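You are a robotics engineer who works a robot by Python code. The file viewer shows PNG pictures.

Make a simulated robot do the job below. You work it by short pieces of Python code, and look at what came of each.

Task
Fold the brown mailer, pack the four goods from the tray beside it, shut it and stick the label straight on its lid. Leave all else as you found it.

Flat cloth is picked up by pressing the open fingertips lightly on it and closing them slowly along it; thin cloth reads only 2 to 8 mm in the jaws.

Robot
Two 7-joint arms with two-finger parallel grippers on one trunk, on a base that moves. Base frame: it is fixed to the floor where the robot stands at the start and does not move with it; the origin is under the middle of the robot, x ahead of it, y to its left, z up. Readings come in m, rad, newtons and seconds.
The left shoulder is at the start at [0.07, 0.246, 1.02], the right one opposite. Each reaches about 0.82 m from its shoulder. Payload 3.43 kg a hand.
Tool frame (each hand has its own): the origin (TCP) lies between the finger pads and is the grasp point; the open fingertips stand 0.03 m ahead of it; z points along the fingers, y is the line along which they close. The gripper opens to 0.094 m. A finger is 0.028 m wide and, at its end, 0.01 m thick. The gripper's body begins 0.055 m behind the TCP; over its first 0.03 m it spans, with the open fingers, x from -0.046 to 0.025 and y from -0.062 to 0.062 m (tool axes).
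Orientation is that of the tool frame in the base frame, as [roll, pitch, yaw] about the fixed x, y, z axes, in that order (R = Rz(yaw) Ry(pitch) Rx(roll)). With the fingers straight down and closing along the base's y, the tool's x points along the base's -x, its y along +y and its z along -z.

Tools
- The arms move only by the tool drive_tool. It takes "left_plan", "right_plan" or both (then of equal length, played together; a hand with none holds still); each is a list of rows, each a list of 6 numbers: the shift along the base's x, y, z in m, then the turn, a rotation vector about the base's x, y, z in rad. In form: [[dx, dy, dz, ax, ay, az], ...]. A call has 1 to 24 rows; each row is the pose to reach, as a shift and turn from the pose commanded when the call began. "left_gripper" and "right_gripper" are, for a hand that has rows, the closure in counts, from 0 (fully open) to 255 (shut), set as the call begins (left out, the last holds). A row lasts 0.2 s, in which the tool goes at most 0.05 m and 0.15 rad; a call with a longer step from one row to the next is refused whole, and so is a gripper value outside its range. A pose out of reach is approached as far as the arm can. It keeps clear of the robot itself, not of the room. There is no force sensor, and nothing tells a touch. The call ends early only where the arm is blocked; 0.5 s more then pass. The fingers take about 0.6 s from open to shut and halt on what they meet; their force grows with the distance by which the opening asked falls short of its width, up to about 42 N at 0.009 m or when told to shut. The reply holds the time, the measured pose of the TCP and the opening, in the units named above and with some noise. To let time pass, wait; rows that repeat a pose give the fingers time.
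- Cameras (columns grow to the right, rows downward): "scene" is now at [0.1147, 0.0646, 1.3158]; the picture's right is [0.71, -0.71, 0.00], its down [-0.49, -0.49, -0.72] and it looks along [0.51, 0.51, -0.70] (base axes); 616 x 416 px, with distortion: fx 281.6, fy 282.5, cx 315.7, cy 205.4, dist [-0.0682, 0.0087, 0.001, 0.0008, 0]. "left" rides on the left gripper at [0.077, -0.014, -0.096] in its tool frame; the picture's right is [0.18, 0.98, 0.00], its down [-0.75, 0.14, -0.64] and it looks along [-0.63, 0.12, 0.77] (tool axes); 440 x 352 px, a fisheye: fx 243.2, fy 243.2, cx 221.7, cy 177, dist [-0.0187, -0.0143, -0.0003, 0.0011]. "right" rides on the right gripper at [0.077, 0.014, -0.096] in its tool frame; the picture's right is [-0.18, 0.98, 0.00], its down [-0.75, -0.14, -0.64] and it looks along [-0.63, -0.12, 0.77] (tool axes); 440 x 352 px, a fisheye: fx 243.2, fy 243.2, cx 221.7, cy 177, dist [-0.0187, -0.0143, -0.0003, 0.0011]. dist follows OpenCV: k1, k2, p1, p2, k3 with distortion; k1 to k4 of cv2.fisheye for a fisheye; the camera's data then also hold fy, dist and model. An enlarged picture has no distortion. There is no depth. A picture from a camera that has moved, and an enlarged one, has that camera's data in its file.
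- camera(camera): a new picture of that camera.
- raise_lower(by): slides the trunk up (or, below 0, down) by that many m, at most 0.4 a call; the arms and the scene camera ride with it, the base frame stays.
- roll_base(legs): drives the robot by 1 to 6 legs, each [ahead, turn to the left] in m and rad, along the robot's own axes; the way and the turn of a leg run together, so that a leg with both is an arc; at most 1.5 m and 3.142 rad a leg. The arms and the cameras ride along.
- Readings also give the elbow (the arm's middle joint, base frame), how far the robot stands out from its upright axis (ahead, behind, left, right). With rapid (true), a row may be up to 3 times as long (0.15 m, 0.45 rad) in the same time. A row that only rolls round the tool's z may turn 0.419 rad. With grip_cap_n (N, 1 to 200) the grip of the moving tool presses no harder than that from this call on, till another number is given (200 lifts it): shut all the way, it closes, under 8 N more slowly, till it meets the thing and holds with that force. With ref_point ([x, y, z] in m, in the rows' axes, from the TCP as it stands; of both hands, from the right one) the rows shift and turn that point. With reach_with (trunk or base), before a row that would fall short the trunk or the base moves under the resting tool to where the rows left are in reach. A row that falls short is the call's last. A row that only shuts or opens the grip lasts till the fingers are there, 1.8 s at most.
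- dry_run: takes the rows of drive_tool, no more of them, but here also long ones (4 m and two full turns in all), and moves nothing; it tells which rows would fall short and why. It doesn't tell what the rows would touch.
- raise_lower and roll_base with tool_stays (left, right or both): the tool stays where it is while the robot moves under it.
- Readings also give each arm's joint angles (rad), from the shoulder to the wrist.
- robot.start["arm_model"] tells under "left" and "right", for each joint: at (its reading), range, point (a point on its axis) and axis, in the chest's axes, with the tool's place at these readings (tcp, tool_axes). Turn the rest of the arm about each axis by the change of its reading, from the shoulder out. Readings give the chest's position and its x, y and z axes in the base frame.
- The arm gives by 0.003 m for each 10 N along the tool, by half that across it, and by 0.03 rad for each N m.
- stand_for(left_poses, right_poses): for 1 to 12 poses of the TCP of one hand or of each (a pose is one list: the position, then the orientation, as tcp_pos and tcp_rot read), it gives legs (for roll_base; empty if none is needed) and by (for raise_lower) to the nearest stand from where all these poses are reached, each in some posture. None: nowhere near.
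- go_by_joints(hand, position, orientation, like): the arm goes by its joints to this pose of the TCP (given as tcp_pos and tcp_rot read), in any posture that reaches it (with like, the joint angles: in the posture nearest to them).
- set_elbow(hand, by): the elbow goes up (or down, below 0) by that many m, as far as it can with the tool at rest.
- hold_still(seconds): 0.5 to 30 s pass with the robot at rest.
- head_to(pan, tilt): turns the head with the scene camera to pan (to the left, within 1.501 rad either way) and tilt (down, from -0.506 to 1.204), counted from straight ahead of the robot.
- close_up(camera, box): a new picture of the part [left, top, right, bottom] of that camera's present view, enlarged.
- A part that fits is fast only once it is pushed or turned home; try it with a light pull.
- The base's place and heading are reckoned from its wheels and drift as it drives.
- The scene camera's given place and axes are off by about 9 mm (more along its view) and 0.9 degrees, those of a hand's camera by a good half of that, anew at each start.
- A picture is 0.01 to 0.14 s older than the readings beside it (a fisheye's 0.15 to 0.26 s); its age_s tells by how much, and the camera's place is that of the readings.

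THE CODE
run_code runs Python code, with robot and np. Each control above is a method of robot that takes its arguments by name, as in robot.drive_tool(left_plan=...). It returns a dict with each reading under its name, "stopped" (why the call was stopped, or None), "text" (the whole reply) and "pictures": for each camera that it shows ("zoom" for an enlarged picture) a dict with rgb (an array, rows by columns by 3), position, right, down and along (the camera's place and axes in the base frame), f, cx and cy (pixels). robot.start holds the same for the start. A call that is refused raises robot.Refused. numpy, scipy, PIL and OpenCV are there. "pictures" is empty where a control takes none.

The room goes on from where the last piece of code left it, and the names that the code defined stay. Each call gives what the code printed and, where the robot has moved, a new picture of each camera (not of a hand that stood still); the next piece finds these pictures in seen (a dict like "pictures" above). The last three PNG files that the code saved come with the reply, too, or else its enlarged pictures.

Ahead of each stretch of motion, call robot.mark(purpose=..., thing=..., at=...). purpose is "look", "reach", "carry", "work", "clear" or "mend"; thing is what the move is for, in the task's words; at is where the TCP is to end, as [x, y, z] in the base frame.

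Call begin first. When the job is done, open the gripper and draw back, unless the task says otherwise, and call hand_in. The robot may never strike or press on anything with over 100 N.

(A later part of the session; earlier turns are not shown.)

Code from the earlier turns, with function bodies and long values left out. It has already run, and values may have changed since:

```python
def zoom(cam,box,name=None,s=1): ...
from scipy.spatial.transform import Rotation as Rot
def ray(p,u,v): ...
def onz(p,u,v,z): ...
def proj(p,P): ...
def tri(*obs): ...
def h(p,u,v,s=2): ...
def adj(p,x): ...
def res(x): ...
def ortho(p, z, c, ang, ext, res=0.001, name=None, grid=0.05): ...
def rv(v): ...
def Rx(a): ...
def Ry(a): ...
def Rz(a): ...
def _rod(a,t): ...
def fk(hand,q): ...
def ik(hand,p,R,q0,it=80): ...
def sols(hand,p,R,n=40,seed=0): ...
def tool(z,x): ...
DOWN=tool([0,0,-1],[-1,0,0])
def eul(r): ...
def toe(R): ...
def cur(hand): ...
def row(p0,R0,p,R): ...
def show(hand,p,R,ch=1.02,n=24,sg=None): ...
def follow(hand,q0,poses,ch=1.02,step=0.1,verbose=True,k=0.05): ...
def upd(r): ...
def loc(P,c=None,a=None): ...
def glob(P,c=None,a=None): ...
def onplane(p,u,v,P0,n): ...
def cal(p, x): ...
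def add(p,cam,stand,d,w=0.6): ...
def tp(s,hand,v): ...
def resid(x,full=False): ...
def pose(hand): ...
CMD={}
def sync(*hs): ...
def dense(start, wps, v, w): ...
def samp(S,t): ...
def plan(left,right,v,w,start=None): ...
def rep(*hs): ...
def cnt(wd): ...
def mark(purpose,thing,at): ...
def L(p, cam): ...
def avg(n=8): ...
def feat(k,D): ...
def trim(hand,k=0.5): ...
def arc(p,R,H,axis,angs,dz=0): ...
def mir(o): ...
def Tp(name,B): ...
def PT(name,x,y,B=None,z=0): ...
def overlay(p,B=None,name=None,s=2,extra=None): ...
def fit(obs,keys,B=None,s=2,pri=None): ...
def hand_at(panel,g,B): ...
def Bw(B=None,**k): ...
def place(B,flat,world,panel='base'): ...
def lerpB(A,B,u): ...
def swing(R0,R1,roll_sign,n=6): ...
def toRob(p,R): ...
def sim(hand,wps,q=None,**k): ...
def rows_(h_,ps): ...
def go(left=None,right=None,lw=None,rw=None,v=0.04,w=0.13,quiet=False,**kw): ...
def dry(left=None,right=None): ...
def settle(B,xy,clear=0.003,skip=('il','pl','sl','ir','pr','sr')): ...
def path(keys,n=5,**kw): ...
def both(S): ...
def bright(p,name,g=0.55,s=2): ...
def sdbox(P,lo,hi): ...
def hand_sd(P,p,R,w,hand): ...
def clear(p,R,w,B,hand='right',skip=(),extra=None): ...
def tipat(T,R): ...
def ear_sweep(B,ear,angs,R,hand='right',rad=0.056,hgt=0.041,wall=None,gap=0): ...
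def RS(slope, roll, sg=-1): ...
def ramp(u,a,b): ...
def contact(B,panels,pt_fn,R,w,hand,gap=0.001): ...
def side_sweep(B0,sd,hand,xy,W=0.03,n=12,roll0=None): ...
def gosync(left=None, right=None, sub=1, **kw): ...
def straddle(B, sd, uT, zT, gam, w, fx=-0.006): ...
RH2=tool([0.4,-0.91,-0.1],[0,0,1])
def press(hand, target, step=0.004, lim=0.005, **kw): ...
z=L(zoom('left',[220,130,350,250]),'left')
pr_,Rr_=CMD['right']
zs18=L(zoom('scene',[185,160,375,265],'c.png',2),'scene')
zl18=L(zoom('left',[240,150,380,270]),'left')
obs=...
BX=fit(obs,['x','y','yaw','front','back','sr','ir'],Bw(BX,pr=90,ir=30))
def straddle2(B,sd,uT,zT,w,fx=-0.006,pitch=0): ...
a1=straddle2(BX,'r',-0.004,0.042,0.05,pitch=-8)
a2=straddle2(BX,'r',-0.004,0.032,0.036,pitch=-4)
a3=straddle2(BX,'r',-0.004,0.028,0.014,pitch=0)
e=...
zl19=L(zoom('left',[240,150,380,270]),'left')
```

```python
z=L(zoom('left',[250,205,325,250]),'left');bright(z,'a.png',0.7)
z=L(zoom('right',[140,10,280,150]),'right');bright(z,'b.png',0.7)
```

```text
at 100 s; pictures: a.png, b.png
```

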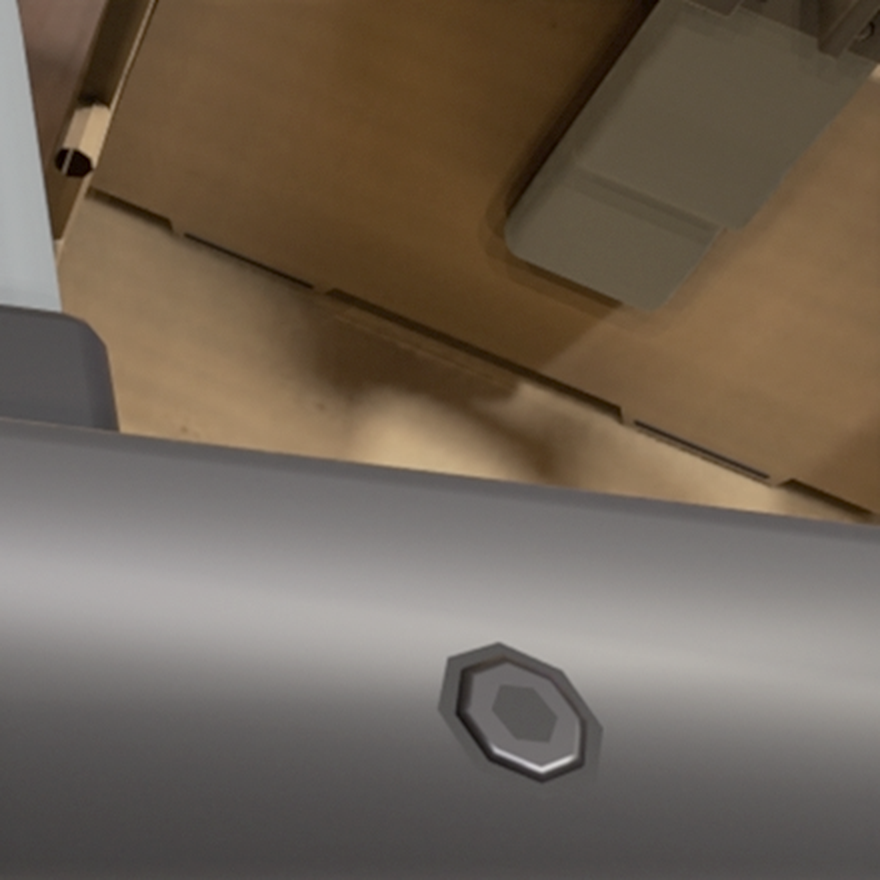

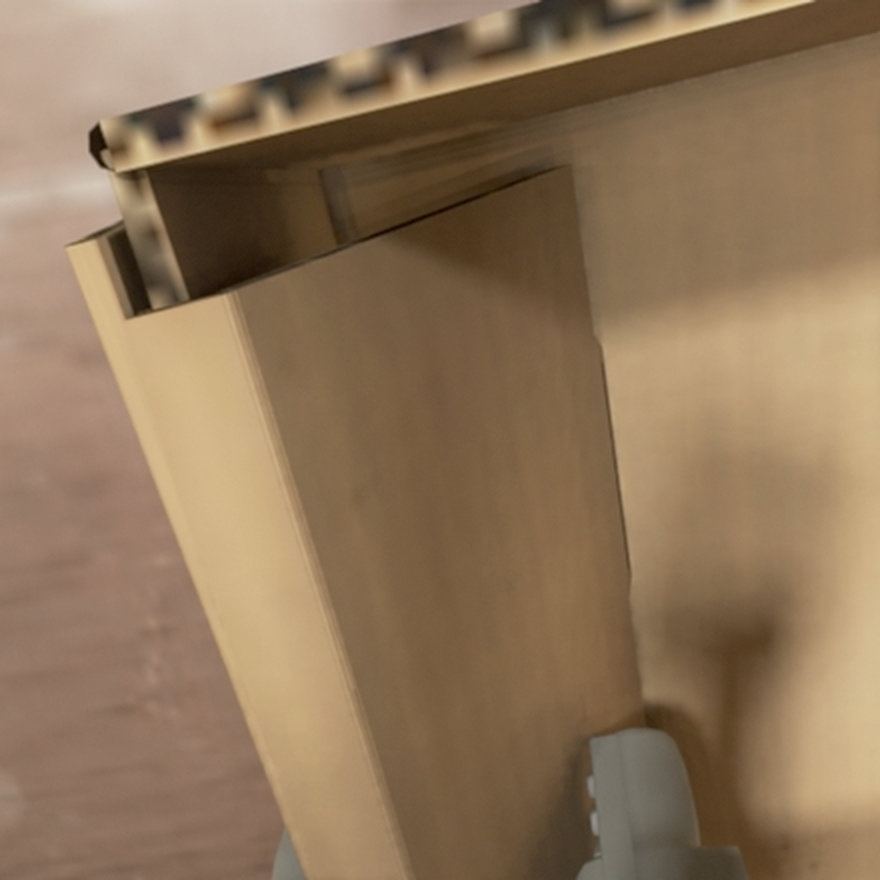

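```python
pr_,Rr_=CMD['right']
mark('work','right inner flap of the mailer',pr_+[0,0,0.002])
r=go(right=[(pr_+[0,-0.001,0.002],Rr_)],rw=0.0,grip_cap_n=42)
r=upd(robot.hold_still(seconds=0.6));rep('right')
z=L(zoom('left',[240,170,340,260]),'left');bright(z,'a.png',0.7)
z=L(zoom('right',[140,10,280,150]),'right');bright(z,'b.png',0.7)
```

```text
right p [-0.0339 -0.1285  0.8255] err mm [0.9 0.4 3.5] deg [ 2.6 -0.3  0.6] w 0.0179 q [ 1.61  0.23  1.15  1.35  1.34  1.34 -2.52] elb [-0.2  -0.4   1.14]
right p [-0.0338 -0.1286  0.8253] err mm [0.9 0.2 3.3] deg [ 2.6 -0.4  0.7] w 0.0179 q [ 1.61  0.23  1.15  1.35  1.34  1.34 -2.52] elb [-0.2  -0.4   1.14]
at 101 s; pictures: scene, right, a.png, b.png
```

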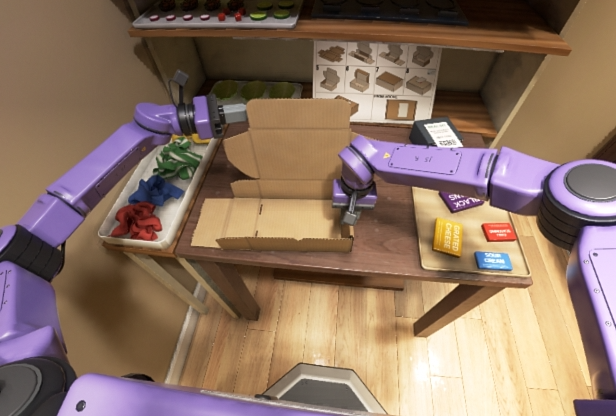

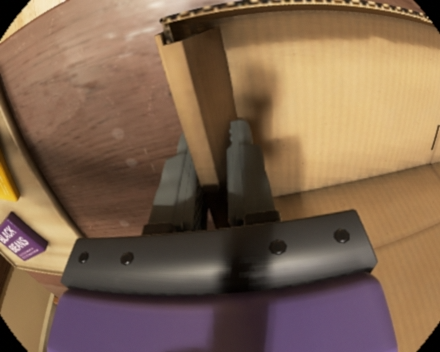

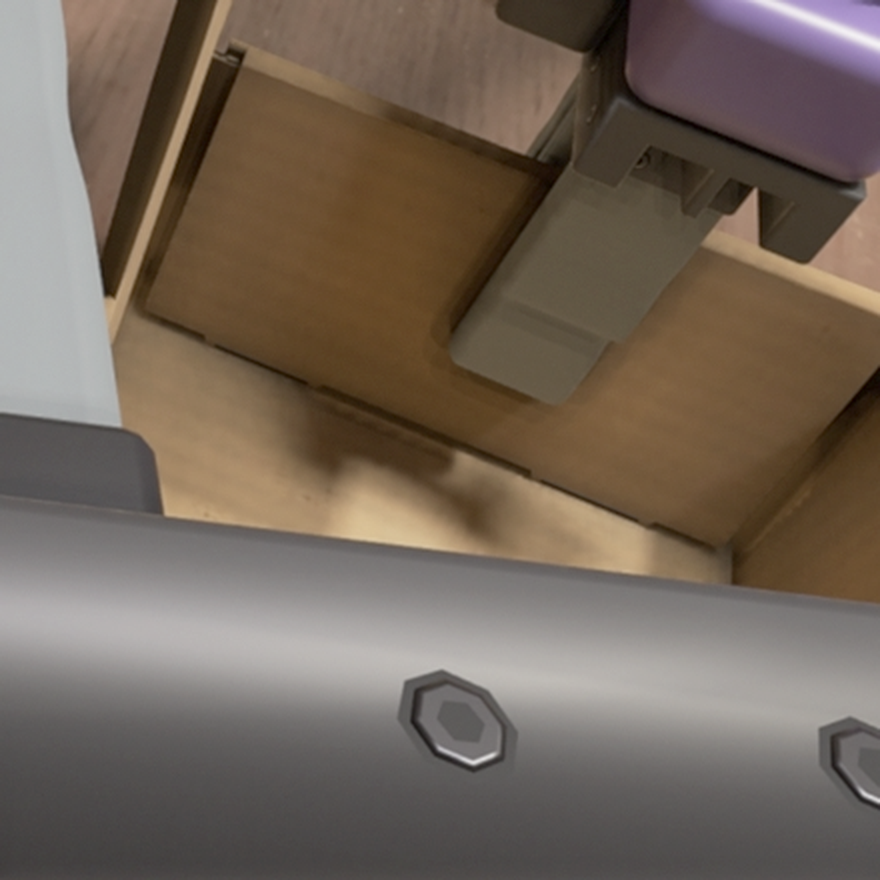

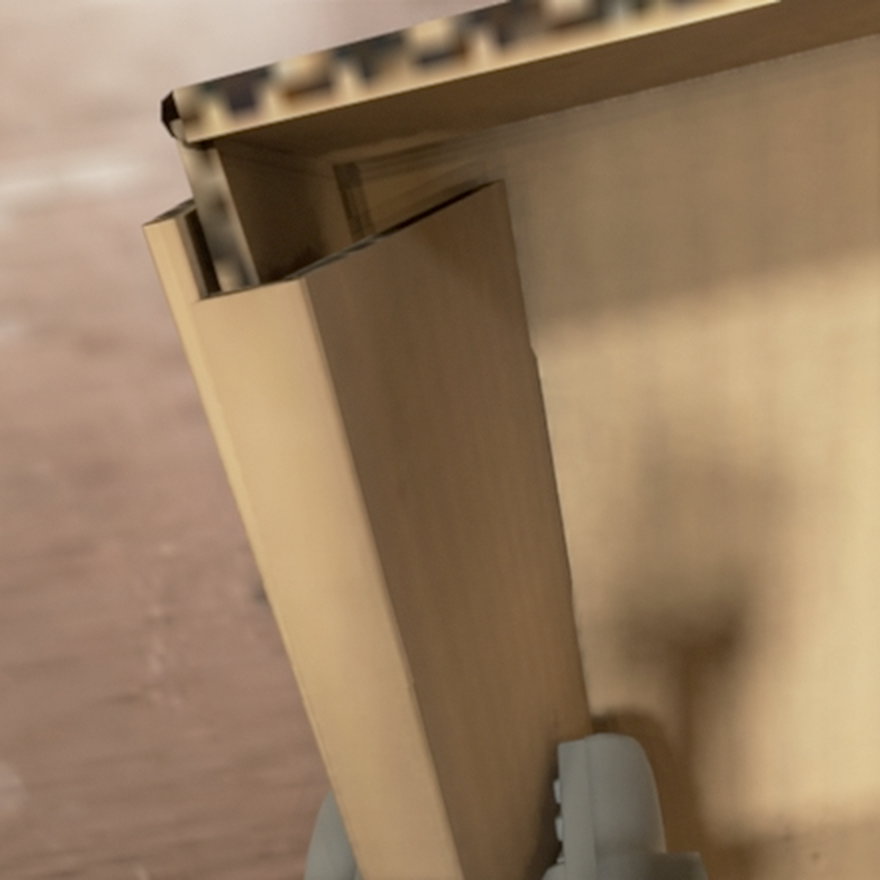

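```python
pr_,Rr_=CMD['right']
tgt=np.array([pr_[0],pr_[1]+0.004,0.798])
mark('work','right inner flap of the mailer',tgt)
r=go(right=[(pr_+[0,0.004,0],Rr_)],rw=0.029)
ok=press('right',(tgt,Rr_),step=0.0125,lim=0.005)
if ok:
    r=go(right=[(tgt+[0,-0.005,0],Rr_)]*1,rw=0.0,grip_cap_n=42)
    r=upd(robot.hold_still(seconds=0.5));rep('right')
z=L(zoom('left',[240,170,340,260]),'left');bright(z,'a.png',0.7)
z=L(zoom('right',[140,10,280,150]),'right');bright(z,'b.png',0.7)
```

```text
right p [-0.0346 -0.1246  0.8228] err mm [0.1 0.2 0.8] deg [ 0.2 -0.2  0.1] w 0.0294 q [ 1.61  0.19  1.13  1.32  1.34  1.37 -2.51] elb [-0.21 -0.38  1.14]
1 [-0.0348 -0.1249  0.81  ] [-0.4 -1.3  0.8]
2 [-0.0348 -0.1249  0.798 ] [-0.   0.8  2.4]
right p [-0.0336 -0.1297  0.8006] err mm [1.2 0.2 2.6] deg [-0.  -0.3  0.2] w 0.0127 q [ 1.57  0.19  1.12  1.3   1.32  1.34 -2.51] elb [-0.21 -0.38  1.13]
right p [-0.0341 -0.1307  0.8006] err mm [ 0.6 -0.8  2.6] deg [-0.  -0.3  0.2] w 0.0127 q [ 1.57  0.19  1.12  1.3   1.32  1.34 -2.51] elb [-0.21 -0.38  1.13]
at 105 s; pictures: scene, right, a.png, b.png
```

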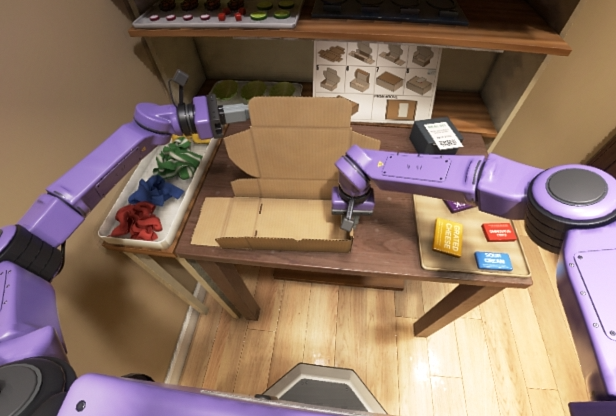

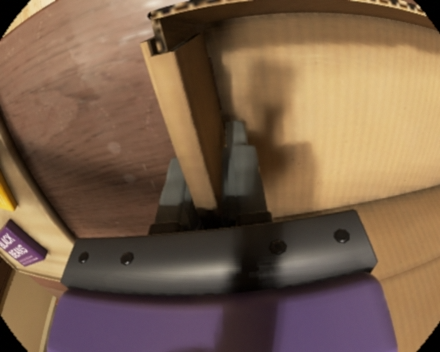

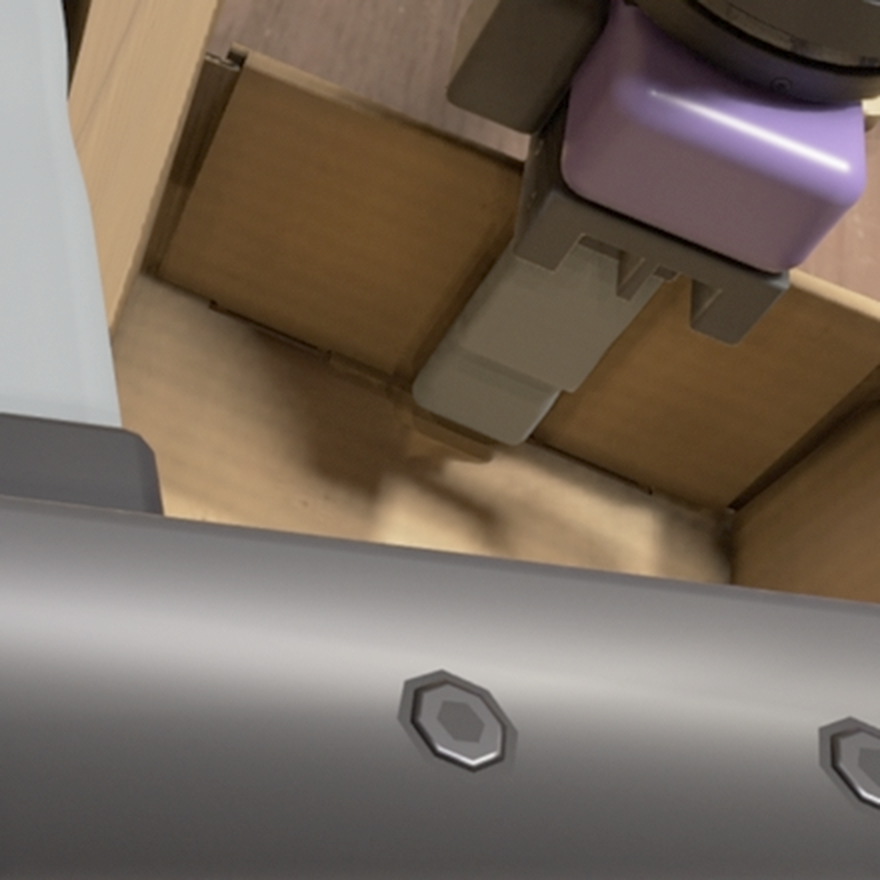

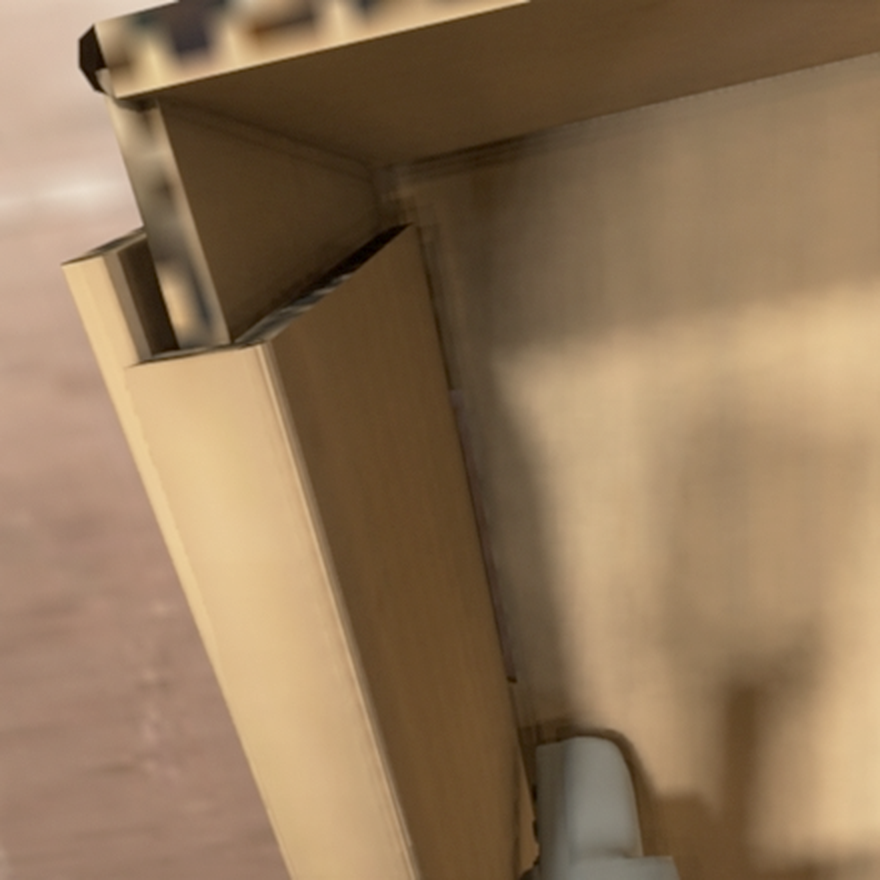

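```python
pr_,Rr_=CMD['right']
mark('work','right inner flap of the mailer',pr_)
r=go(right=[(pr_,Rr_)],rw=0.036)
z=L(zoom('left',[240,170,340,260]),'left');bright(z,'a.png',0.7)
zr20=L(zoom('right',[140,10,280,150]),'right');bright(zr20,'b.png',0.7)
zs20=L(zoom('scene',[185,85,385,265],'c.png',2),'scene')
```

```text
right p [-0.0334 -0.1306  0.7987] err mm [ 1.4 -0.7  0.7] deg [0.  0.2 0.2] w 0.0357 q [ 1.57  0.18  1.12  1.29  1.33  1.34 -2.52] elb [-0.21 -0.38  1.13]
at 106 s; pictures: scene, right, a.png, b.png, c.png
```

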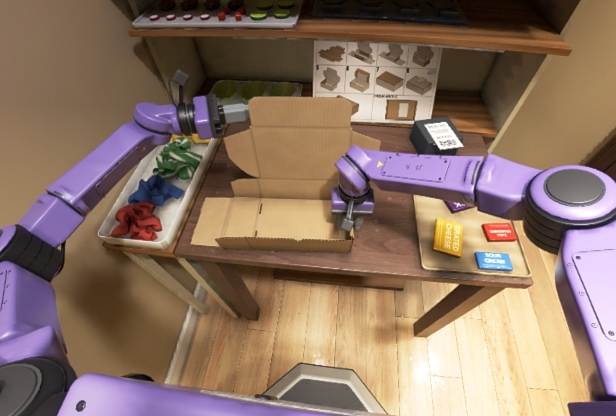

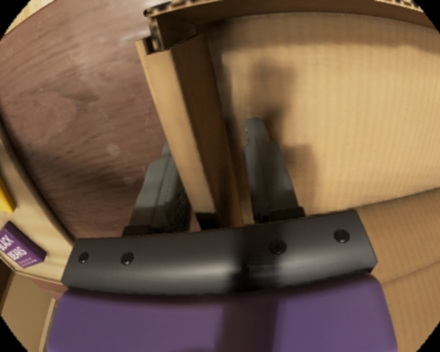

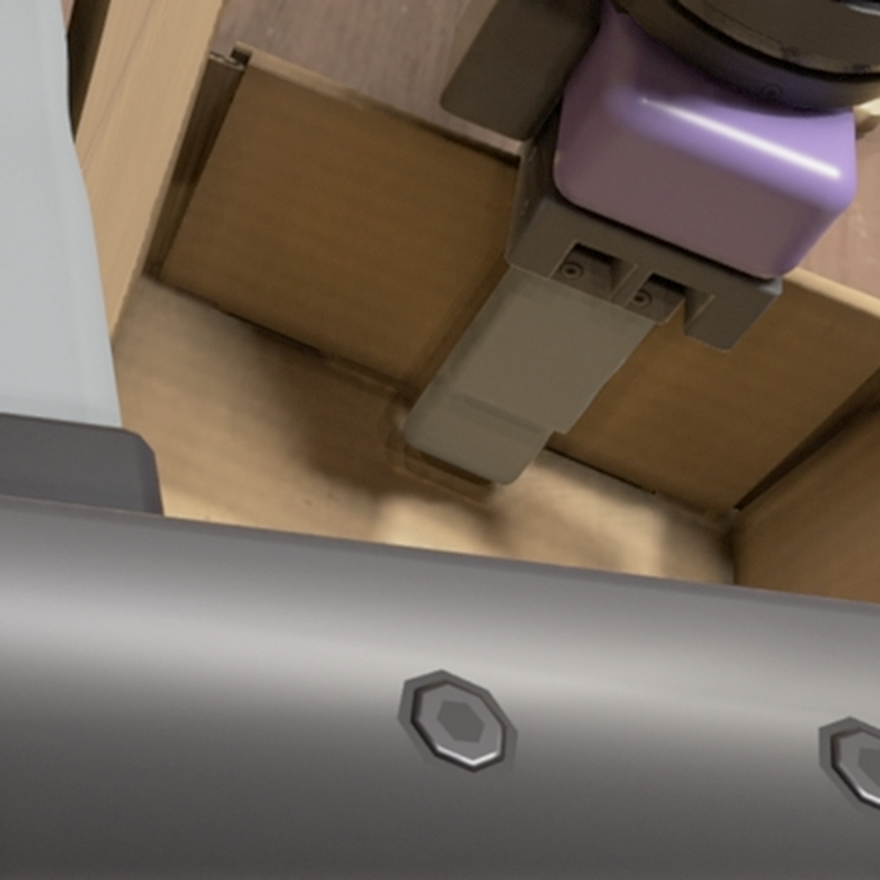

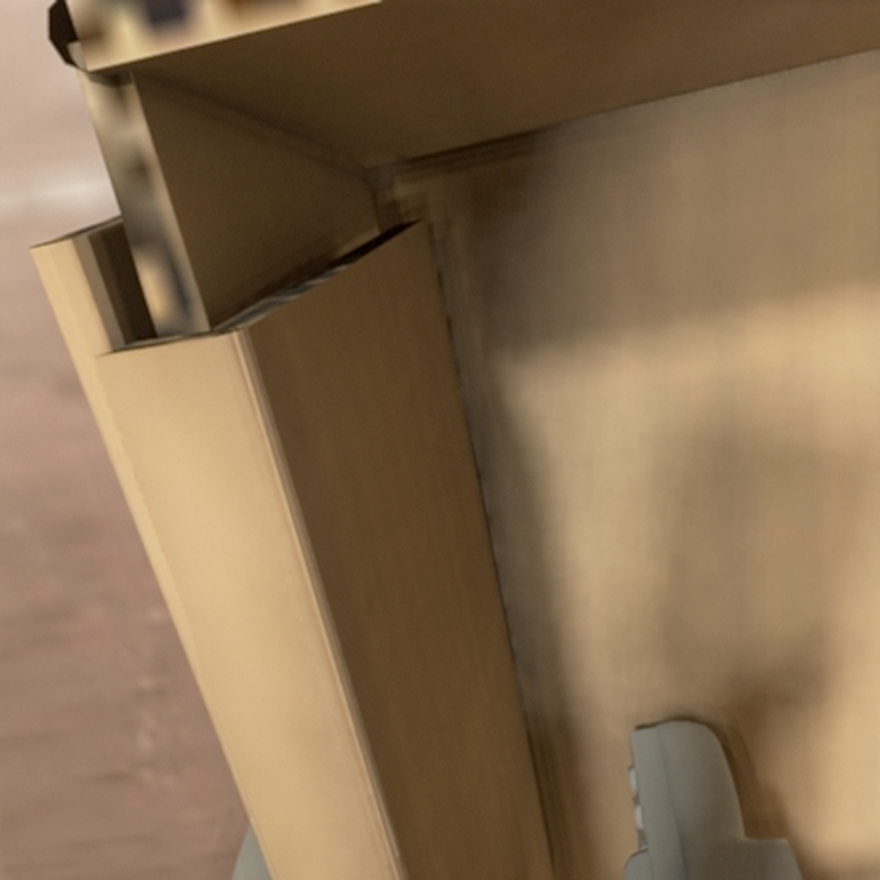

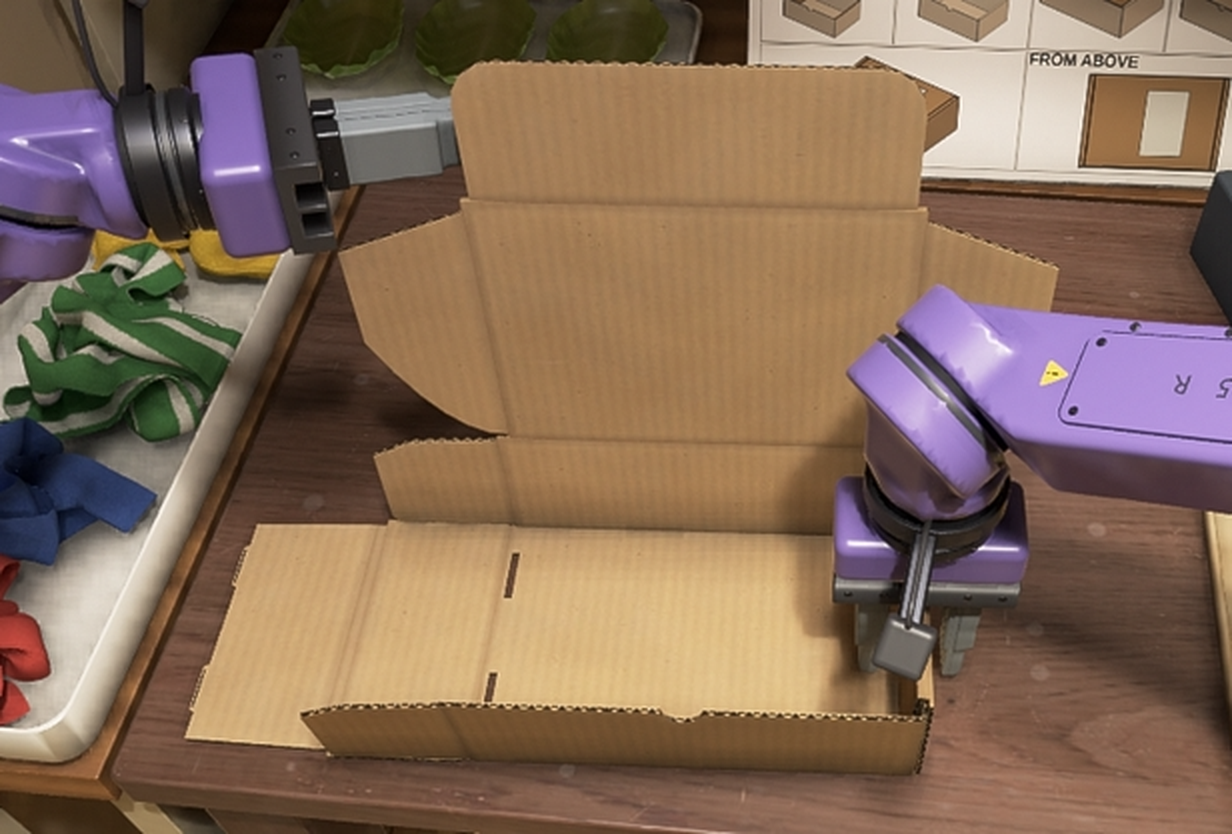

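```python
obs=[(zs20,'base',.043,.119,512,576),(zs20,'base',-.026,.119,493,674),(zs20,'il',-.075,.2854,187,738),(zs20,'il',.075,.2854,257,525),(zs20,'ebl',.141,.199,375,458),(zs20,'efl',-.141,.199,302,714),(zs20,'base',-.082,-.125,920,773),(zs20,'front',-.158,-.1225,928,719),(zs20,'lid',.159,.1125,508,433),(zs20,'front',-.158,.0102,662,711),(zs20,'front',-.158,-.0102,705,713),(zs20,'lid',.3175,.1135,461,200),(zs20,'lid',.3175,-.1135,926,208),(zs20,'dl',.2855,.1827,339,254),(zs20,'dr',.2855,-.1827,1058,268)]
BX=fit(obs,['x','y','yaw','front','back','lid','dr','dl'],Bw(BX,pr=90,ir=90,sr=89.5,ebr=90,efr=90,efl=0,ebl=0))
mark('reach','right wall of the mailer',pr_)
r=go(right=[(pr_,Rr_)],rw=0.0,grip_cap_n=35)
R,t=Tp('base',BX);GA=(R.T@(CMD['right'][0]-t),R.T@CMD['right'][1]);print(GA[0],np.degrees(Rot.from_matrix(GA[1]@DOWN.T).as_rotvec()))
def settle2(B,xy,clear=0.0):
    B=place(B,(0,-0.126),[xy[0],xy[1],0.7617+clear]);return B
Bl=settle2(Bw(BX,yaw=0,roll=14),(-0.045,-0.225),0.001)
Rb=Tp('base',Bl)[0]
for zd in ([0.12,-0.72,-0.68],[0.1,-0.85,-0.5],[0.2,-0.87,-0.42]):
    REl=Rb@tool(zd,[0,-0.3,1])
    angs=[-8,10,30,50,70,90,105,120,133]
    swl=ear_sweep(Bl,'ebl',angs,REl,'left')
    print(zd)
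    for (p,R,B),a in zip(swl,angs): print('  ',a,p,clear(p,R,0,B,'left'))
```

```text
{'x': -0.0334, 'y': -0.0079, 'yaw': 3.7, 'front': 83.5, 'back': 84.1, 'lid': -0.1, 'dr': 2.0, 'dl': 0.9} res [0.2 1.  1.  1.2 1.5 0.4 1.4 0.8 2.4 0.3 1.1 0.5 1.  0.1 0.9]
right p [-0.033  -0.1304  0.7987] err mm [ 1.7 -0.5  0.7] deg [-0.  -0.   0.2] w 0.0127 q [ 1.57  0.18  1.12  1.29  1.33  1.34 -2.51] elb [-0.21 -0.38  1.13]
[-0.0093 -0.1216  0.0366] [ 0.      0.     -0.5625]
[0.12, -0.72, -0.68]
   -8 [0.0704 0.0724 0.8964] {'B:dl': 15}
   10 [0.0465 0.0785 0.9004] {'f:ebl': 1, 'B:dl': 15}
   30 [0.0208 0.0748 0.9022] {'f:ebl': 1}
   50 [0.0029 0.0658 0.9019] {'f:ebl': 1}
   70 [-0.0115  0.0501  0.8995] {'f:ebl': 1}
   90 [-0.0191  0.0306  0.8954] {'f:ebl': 1}
   105 [-0.0198  0.0153  0.8917] {'f:ebl': 1}
   120 [-0.0169  0.0017  0.888 ] {'f:ebl': 1, 'B:dl': 12}
   133 [-0.012  -0.0088  0.8849] {'f:ebl': 1, 'B:dl': 7}
[0.1, -0.85, -0.5]
   -8 [0.07   0.0778 0.8923] {}
   10 [0.0456 0.0834 0.8963] {'f:ebl': 1}
   30 [0.0214 0.08   0.8981] {'f:ebl': 1}
   50 [0.0012 0.0684 0.8973] {'f:ebl': 1}
   70 [-0.0111  0.0549  0.8952] {'f:ebl': 1}
   90 [-0.0185  0.033   0.8905] {'f:ebl': 1}
   105 [-0.0186  0.0182  0.8869] {'f:ebl': 1}
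   120 [-0.0146  0.004   0.8829] {'f:ebl': 1, 'B:dl': 10}
   133 [-0.009  -0.0059  0.8798] {'f:ebl': 1, 'B:dl': 3}
[0.2, -0.87, -0.42]
   -8 [0.0704 0.0787 0.8898] {}
   10 [0.0445 0.0851 0.8941] {'f:ebl': 1}
   30 [0.0179 0.0811 0.8959] {'f:ebl': 1}
   50 [-0.0019  0.0697  0.8952] {'f:ebl': 1}
   70 [-0.0143  0.0557  0.893 ] {'f:ebl': 1}
   90 [-0.0216  0.0338  0.8883] {'f:ebl': 1}
   105 [-0.0211  0.0176  0.8842] {'f:ebl': 1}
   120 [-0.0176  0.0053  0.8808] {'f:ebl': 1}
   133 [-0.0107 -0.0061  0.8772] {'f:ebl': 1, 'B:dl': 12}
at 107 s; pictures: scene, right
```

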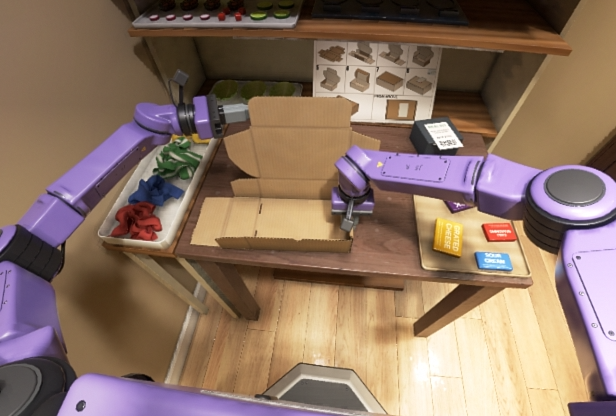

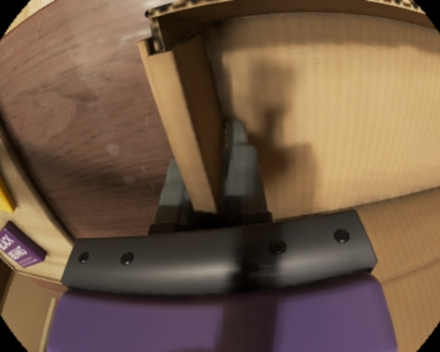

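```python
xyB=(-0.045,-0.225)
Bl=settle2(Bw(BX,yaw=0,roll=17),xyB,0.0015)
Rb=Tp('base',Bl)[0]
REl=Rb@tool([0.22,-0.8,-0.56],[0,-0.3,1])
angs=[-8,10,30,50,70,90,105,120,134]
swl=ear_sweep(Bl,'ebl',angs,REl,'left')
for (p,R,B),a in zip(swl,angs): print('  ',a,p,clear(p,R,0,B,'left'))
pv=PT('base',0,-0.126,BX)
N=8
seq=[settle2(lerpB(BX,Bl,u),pv[:2]+(np.array(xyB)-pv[:2])*u,0.0015*min(1,4*u)) for u in np.linspace(0,1,N+1)[1:]]
wr=[hand_at('base',GA,B) for B in seq]
p0,R0=CMD['left']
key=[(p0+[0.01,0.03,0.008],R0),(np.array([0.085,0.16,0.98]),swing(R0,REl,0,2)[0]),(swl[0][0]+[0.004,0.04,0.02],REl)]
S=dense(CMD['left'],key,0.02,0.1);wl=[samp(S,S[-1][0]*(i+1)/N) for i in range(N)]
print([clear(p,R,0,B,'left') for (p,R),B in zip(wl,seq)])
sim('left',wl[1::2]+[s_[:2] for s_ in swl[::2]]);sim('right',wr[1::2]);
dry(left=wl+[s_[:2] for s_ in swl],right=wr)
```

```text
-8 [0.0709 0.0679 0.909 ] {}
   10 [0.045  0.0744 0.9137] {'f:ebl': 1}
   30 [0.0182 0.0706 0.9154] {'f:ebl': 1}
   50 [-0.0001  0.0614  0.9146] {'f:ebl': 1}
   70 [-0.0147  0.0454  0.9113] {'f:ebl': 1}
   90 [-0.0221  0.0262  0.9062] {'f:ebl': 1}
   105 [-0.0223  0.0096  0.9011] {'f:ebl': 1}
   120 [-0.0184 -0.0043  0.8964] {'f:ebl': 1}
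   134 [-0.012  -0.0153  0.8924] {'f:ebl': 1, 'B:dl': 13}
[{}, {}, {}, {}, {}, {}, {}, {}]
   [ 1.07  0.98  2.09  1.23  2.34  1.15 -1.8 ] [ 0.24  0.47 -0.07] err 0.000 jump 0.06
   [ 1.18  0.99  1.94  1.23  2.13  1.18 -1.74] [ 0.24  0.47 -0.06] err 0.000 jump 0.07
   [ 1.29  0.95  1.79  1.27  1.92  1.18 -1.62] [ 0.26  0.47 -0.05] err 0.000 jump 0.07
   [ 1.4   0.87  1.64  1.3   1.71  1.19 -1.48] [ 0.28  0.45 -0.03] err 0.000 jump 0.07
   [ 1.38  0.81  1.61  1.34  1.69  1.1  -1.38] [ 0.29  0.44 -0.04] err 0.000 jump 0.04
   [ 1.39  0.98  1.59  1.62  1.65  1.03 -1.24] [ 0.25  0.47 -0.03] err 0.000 jump 0.10
   [ 1.4   1.02  1.55  1.77  1.58  0.95 -1.08] [ 0.24  0.48 -0.03] err 0.000 jump 0.05
   [ 1.4   0.95  1.52  1.8   1.51  0.89 -0.94] [ 0.26  0.47 -0.03] err 0.000 jump 0.07
   [ 1.39  0.86  1.5   1.74  1.49  0.87 -0.9 ] [ 0.28  0.45 -0.04] err 0.000 jump 0.05
   [ 1.57  0.32  1.13  1.4   1.34  1.26 -2.49] [ 0.35 -0.31 -0.01] err 0.000 jump 0.07
   [ 1.56  0.44  1.14  1.49  1.36  1.19 -2.5 ] [ 0.34 -0.35 -0.01] err 0.000 jump 0.06
   [ 1.55  0.56  1.15  1.56  1.4   1.13 -2.54] [ 0.33 -0.38 -0.02] err 0.000 jump 0.06
   [ 1.53  0.68  1.17  1.62  1.45  1.07 -2.59] [ 0.31 -0.41 -0.02] err 0.000 jump 0.06
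every row is in reach
at 107 s; pictures: scene
```

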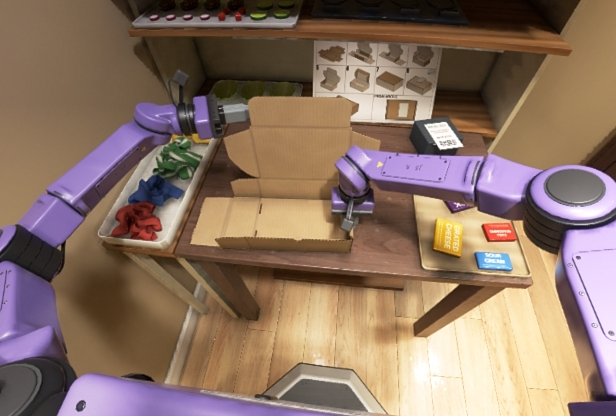

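```python
mark('reach','back left ear of the mailer',wl[-1][0])
gosync(left=wl,right=wr)
BX=Bl
zs21=L(zoom('scene',[185,70,420,280]),'scene');overlay(zs21,BX,'a.png');
zl21=L(robot.camera(camera='left')['pictures']['left'],'left');overlay(zl21,BX,'b.png');
```

```text
left p [0.0777 0.1068 0.929 ] err mm [ 2.8 -1.1  0. ] deg [0.  0.1 0.1] w 0.0 q [ 1.37  0.86  1.68  1.3   1.67  1.22 -1.48] elb [-0.28  0.34  1.1 ]
right p [-0.0529 -0.2311  0.8022] err mm [1.4 0.4 2.7] deg [-0.1 -0.2  0.3] w 0.0127 q [ 1.52  0.68  1.19  1.62  1.43  1.09 -2.6 ] elb [-0.26 -0.52  1.12]
at 110 s; pictures: scene, right, left, a.png, b.png
```

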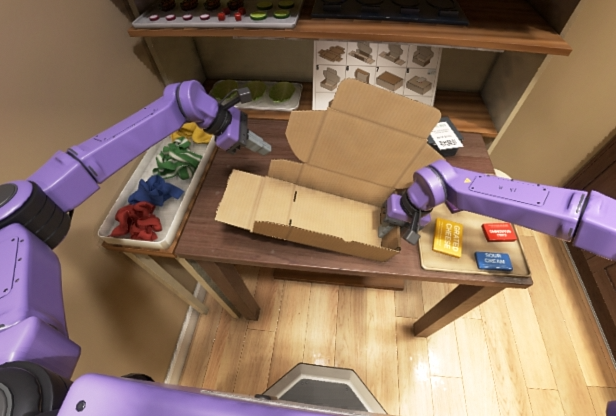

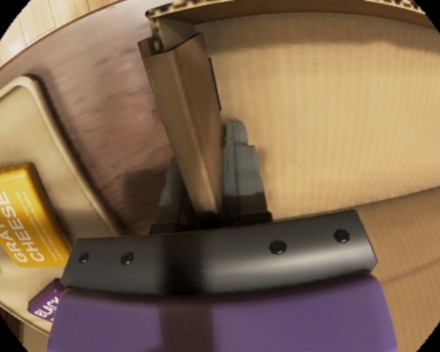

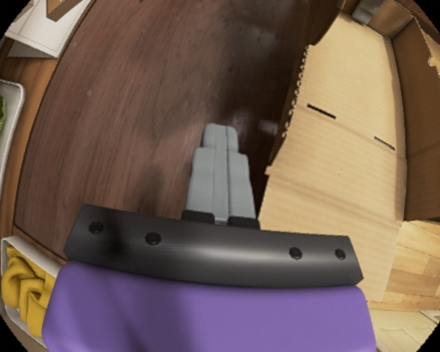

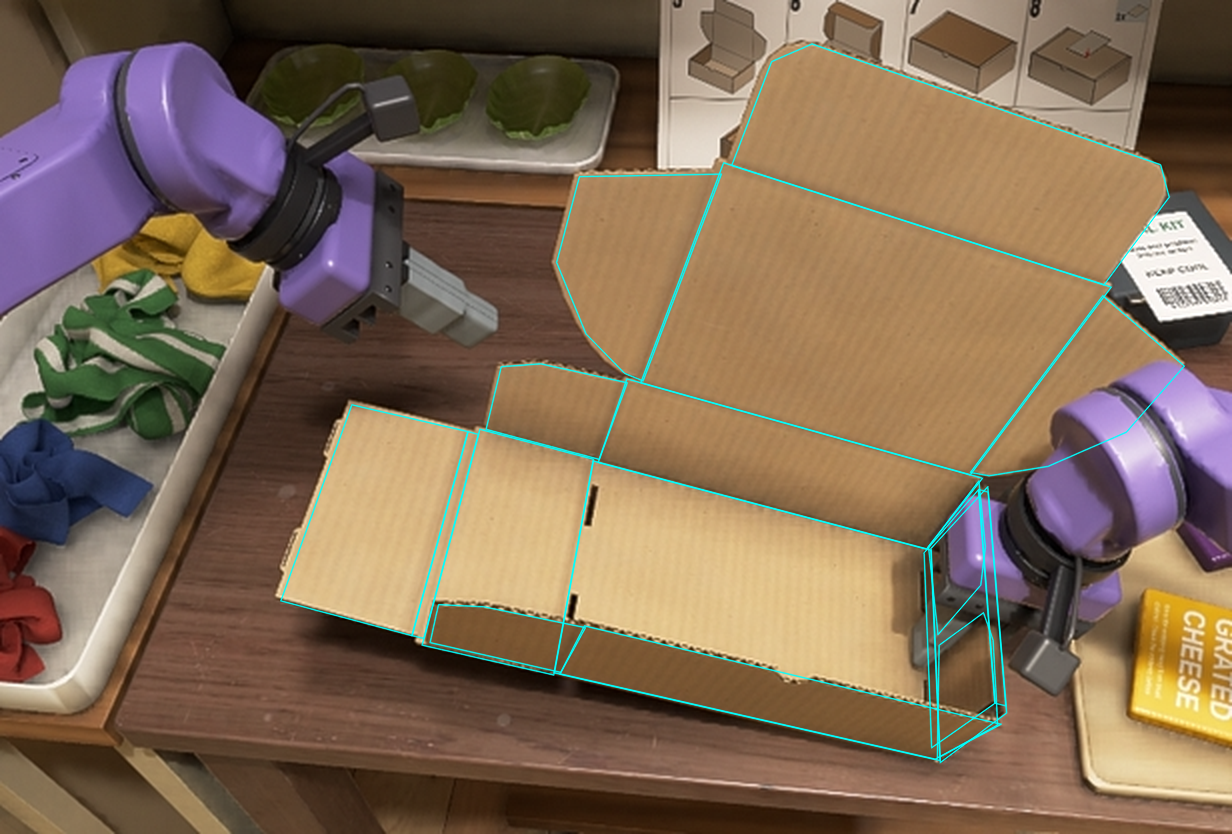

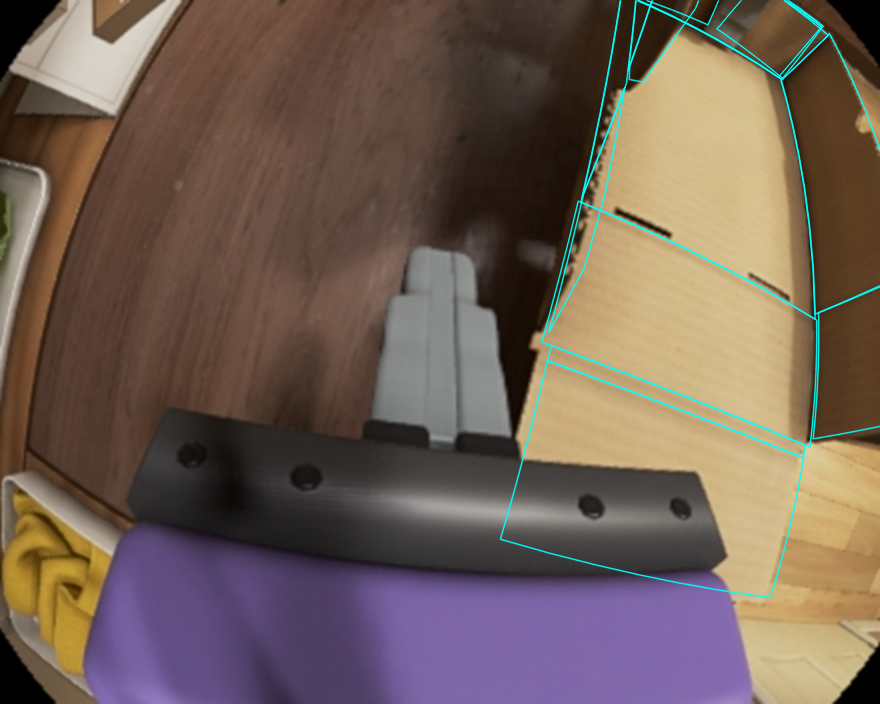

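```python
def bp(x,y,z,B=None): return PT('base',x,y,B or BX,z=z)
REl2=Rb@tool([0.0,-0.68,-0.73],[0,-0.3,1])
Bm=Bw(BX,ebl=68)
swf=ear_sweep(Bm,'efl',[-8,10,30,50,70,90,105,120,135],REl2,'left')
mid=[(tipat(bp(0.0,0.105,0.048),REl),REl),(tipat(bp(-0.022,0.165,0.05),REl2),REl2),(tipat(bp(-0.055,0.222,0.048),REl2),REl2),(tipat(bp(-0.115,0.218,0.045),REl2),REl2)]
PP,n=plan(mid+[swf[0][:2]],None,0.01,0.1,start=dict(left=swl[-1][:2]))
print([clear(p,R,0,Bm,'left') for p,R in PP['left'] if clear(p,R,0,Bm,'left')])
for (p,R,B) in swf: print(p,clear(p,R,0,B,'left'))
w1=[(swl[0][0],REl,0.03)]+[(p,R,0.022) for p,R,B in swl[1:]];w2=mid+[(p,R,0.022) for p,R,B in swf]
if dry(left=w1+w2):
    mark('work','back left ear of the mailer',swl[-1][0])
    r=go(left=w1,v=0.035)
    z=L(zoom('scene',[185,120,420,280]),'scene');overlay(z,swl[-1][2],'a.png');
    if np.linalg.norm(pose('left')[0]-CMD['left'][0])<0.005:
        mark('work','front left ear of the mailer',swf[-1][0])
        r=go(left=w2,v=0.035);rep('right')
        z=L(zoom('scene',[185,120,420,280]),'scene');overlay(z,swf[-1][2],'b.png');
```

```text
[{'f:ebl': -4}, {'f:ebl': -2}, {'f:ebl': -1}, {'f:ebl': 7, 'B:efl': 10}, {'B:efl': 8}, {'B:efl': 10}]
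[-0.16    0.064   0.9136] {}
[-0.1381  0.0688  0.9177] {'f:efl': 1}
[-0.1153  0.0657  0.9195] {'f:efl': 1}
[-0.0963  0.0557  0.9187] {'f:efl': 1}
[-0.0828  0.0413  0.9159] {'f:efl': 1}
[-0.075   0.0216  0.9108] {'f:efl': 1}
[-0.0739  0.0078  0.9067] {'f:efl': 1}
[-0.0762 -0.0053  0.9024] {'f:efl': 1}
[-0.0811 -0.0168  0.8983] {'f:efl': 1}
every row is in reach
left p [-0.0119 -0.0159  0.893 ] err mm [ 0.1 -0.7  0.6] deg [0.  0.1 0.2] w 0.0 q [ 1.32  0.87  1.6   1.74  1.43  0.92 -0.9 ] elb [-0.28  0.34  1.09]
left p [-0.0805 -0.0176  0.8976] err mm [ 0.6 -0.8 -0.7] deg [ 0.   0.  -0.1] w 0.0 q [ 1.47  0.85  1.49  1.86  1.38  1.25 -0.97] elb [-0.27  0.34  1.11]
right p [-0.0529 -0.2317  0.8011] err mm [ 1.3 -0.2  1.6] deg [-0.1  0.   0.2] w 0.0127 q [ 1.52  0.68  1.19  1.62  1.43  1.1  -2.6 ] elb [-0.26 -0.51  1.12]
at 116 s; pictures: scene, left, a.png, b.png
```

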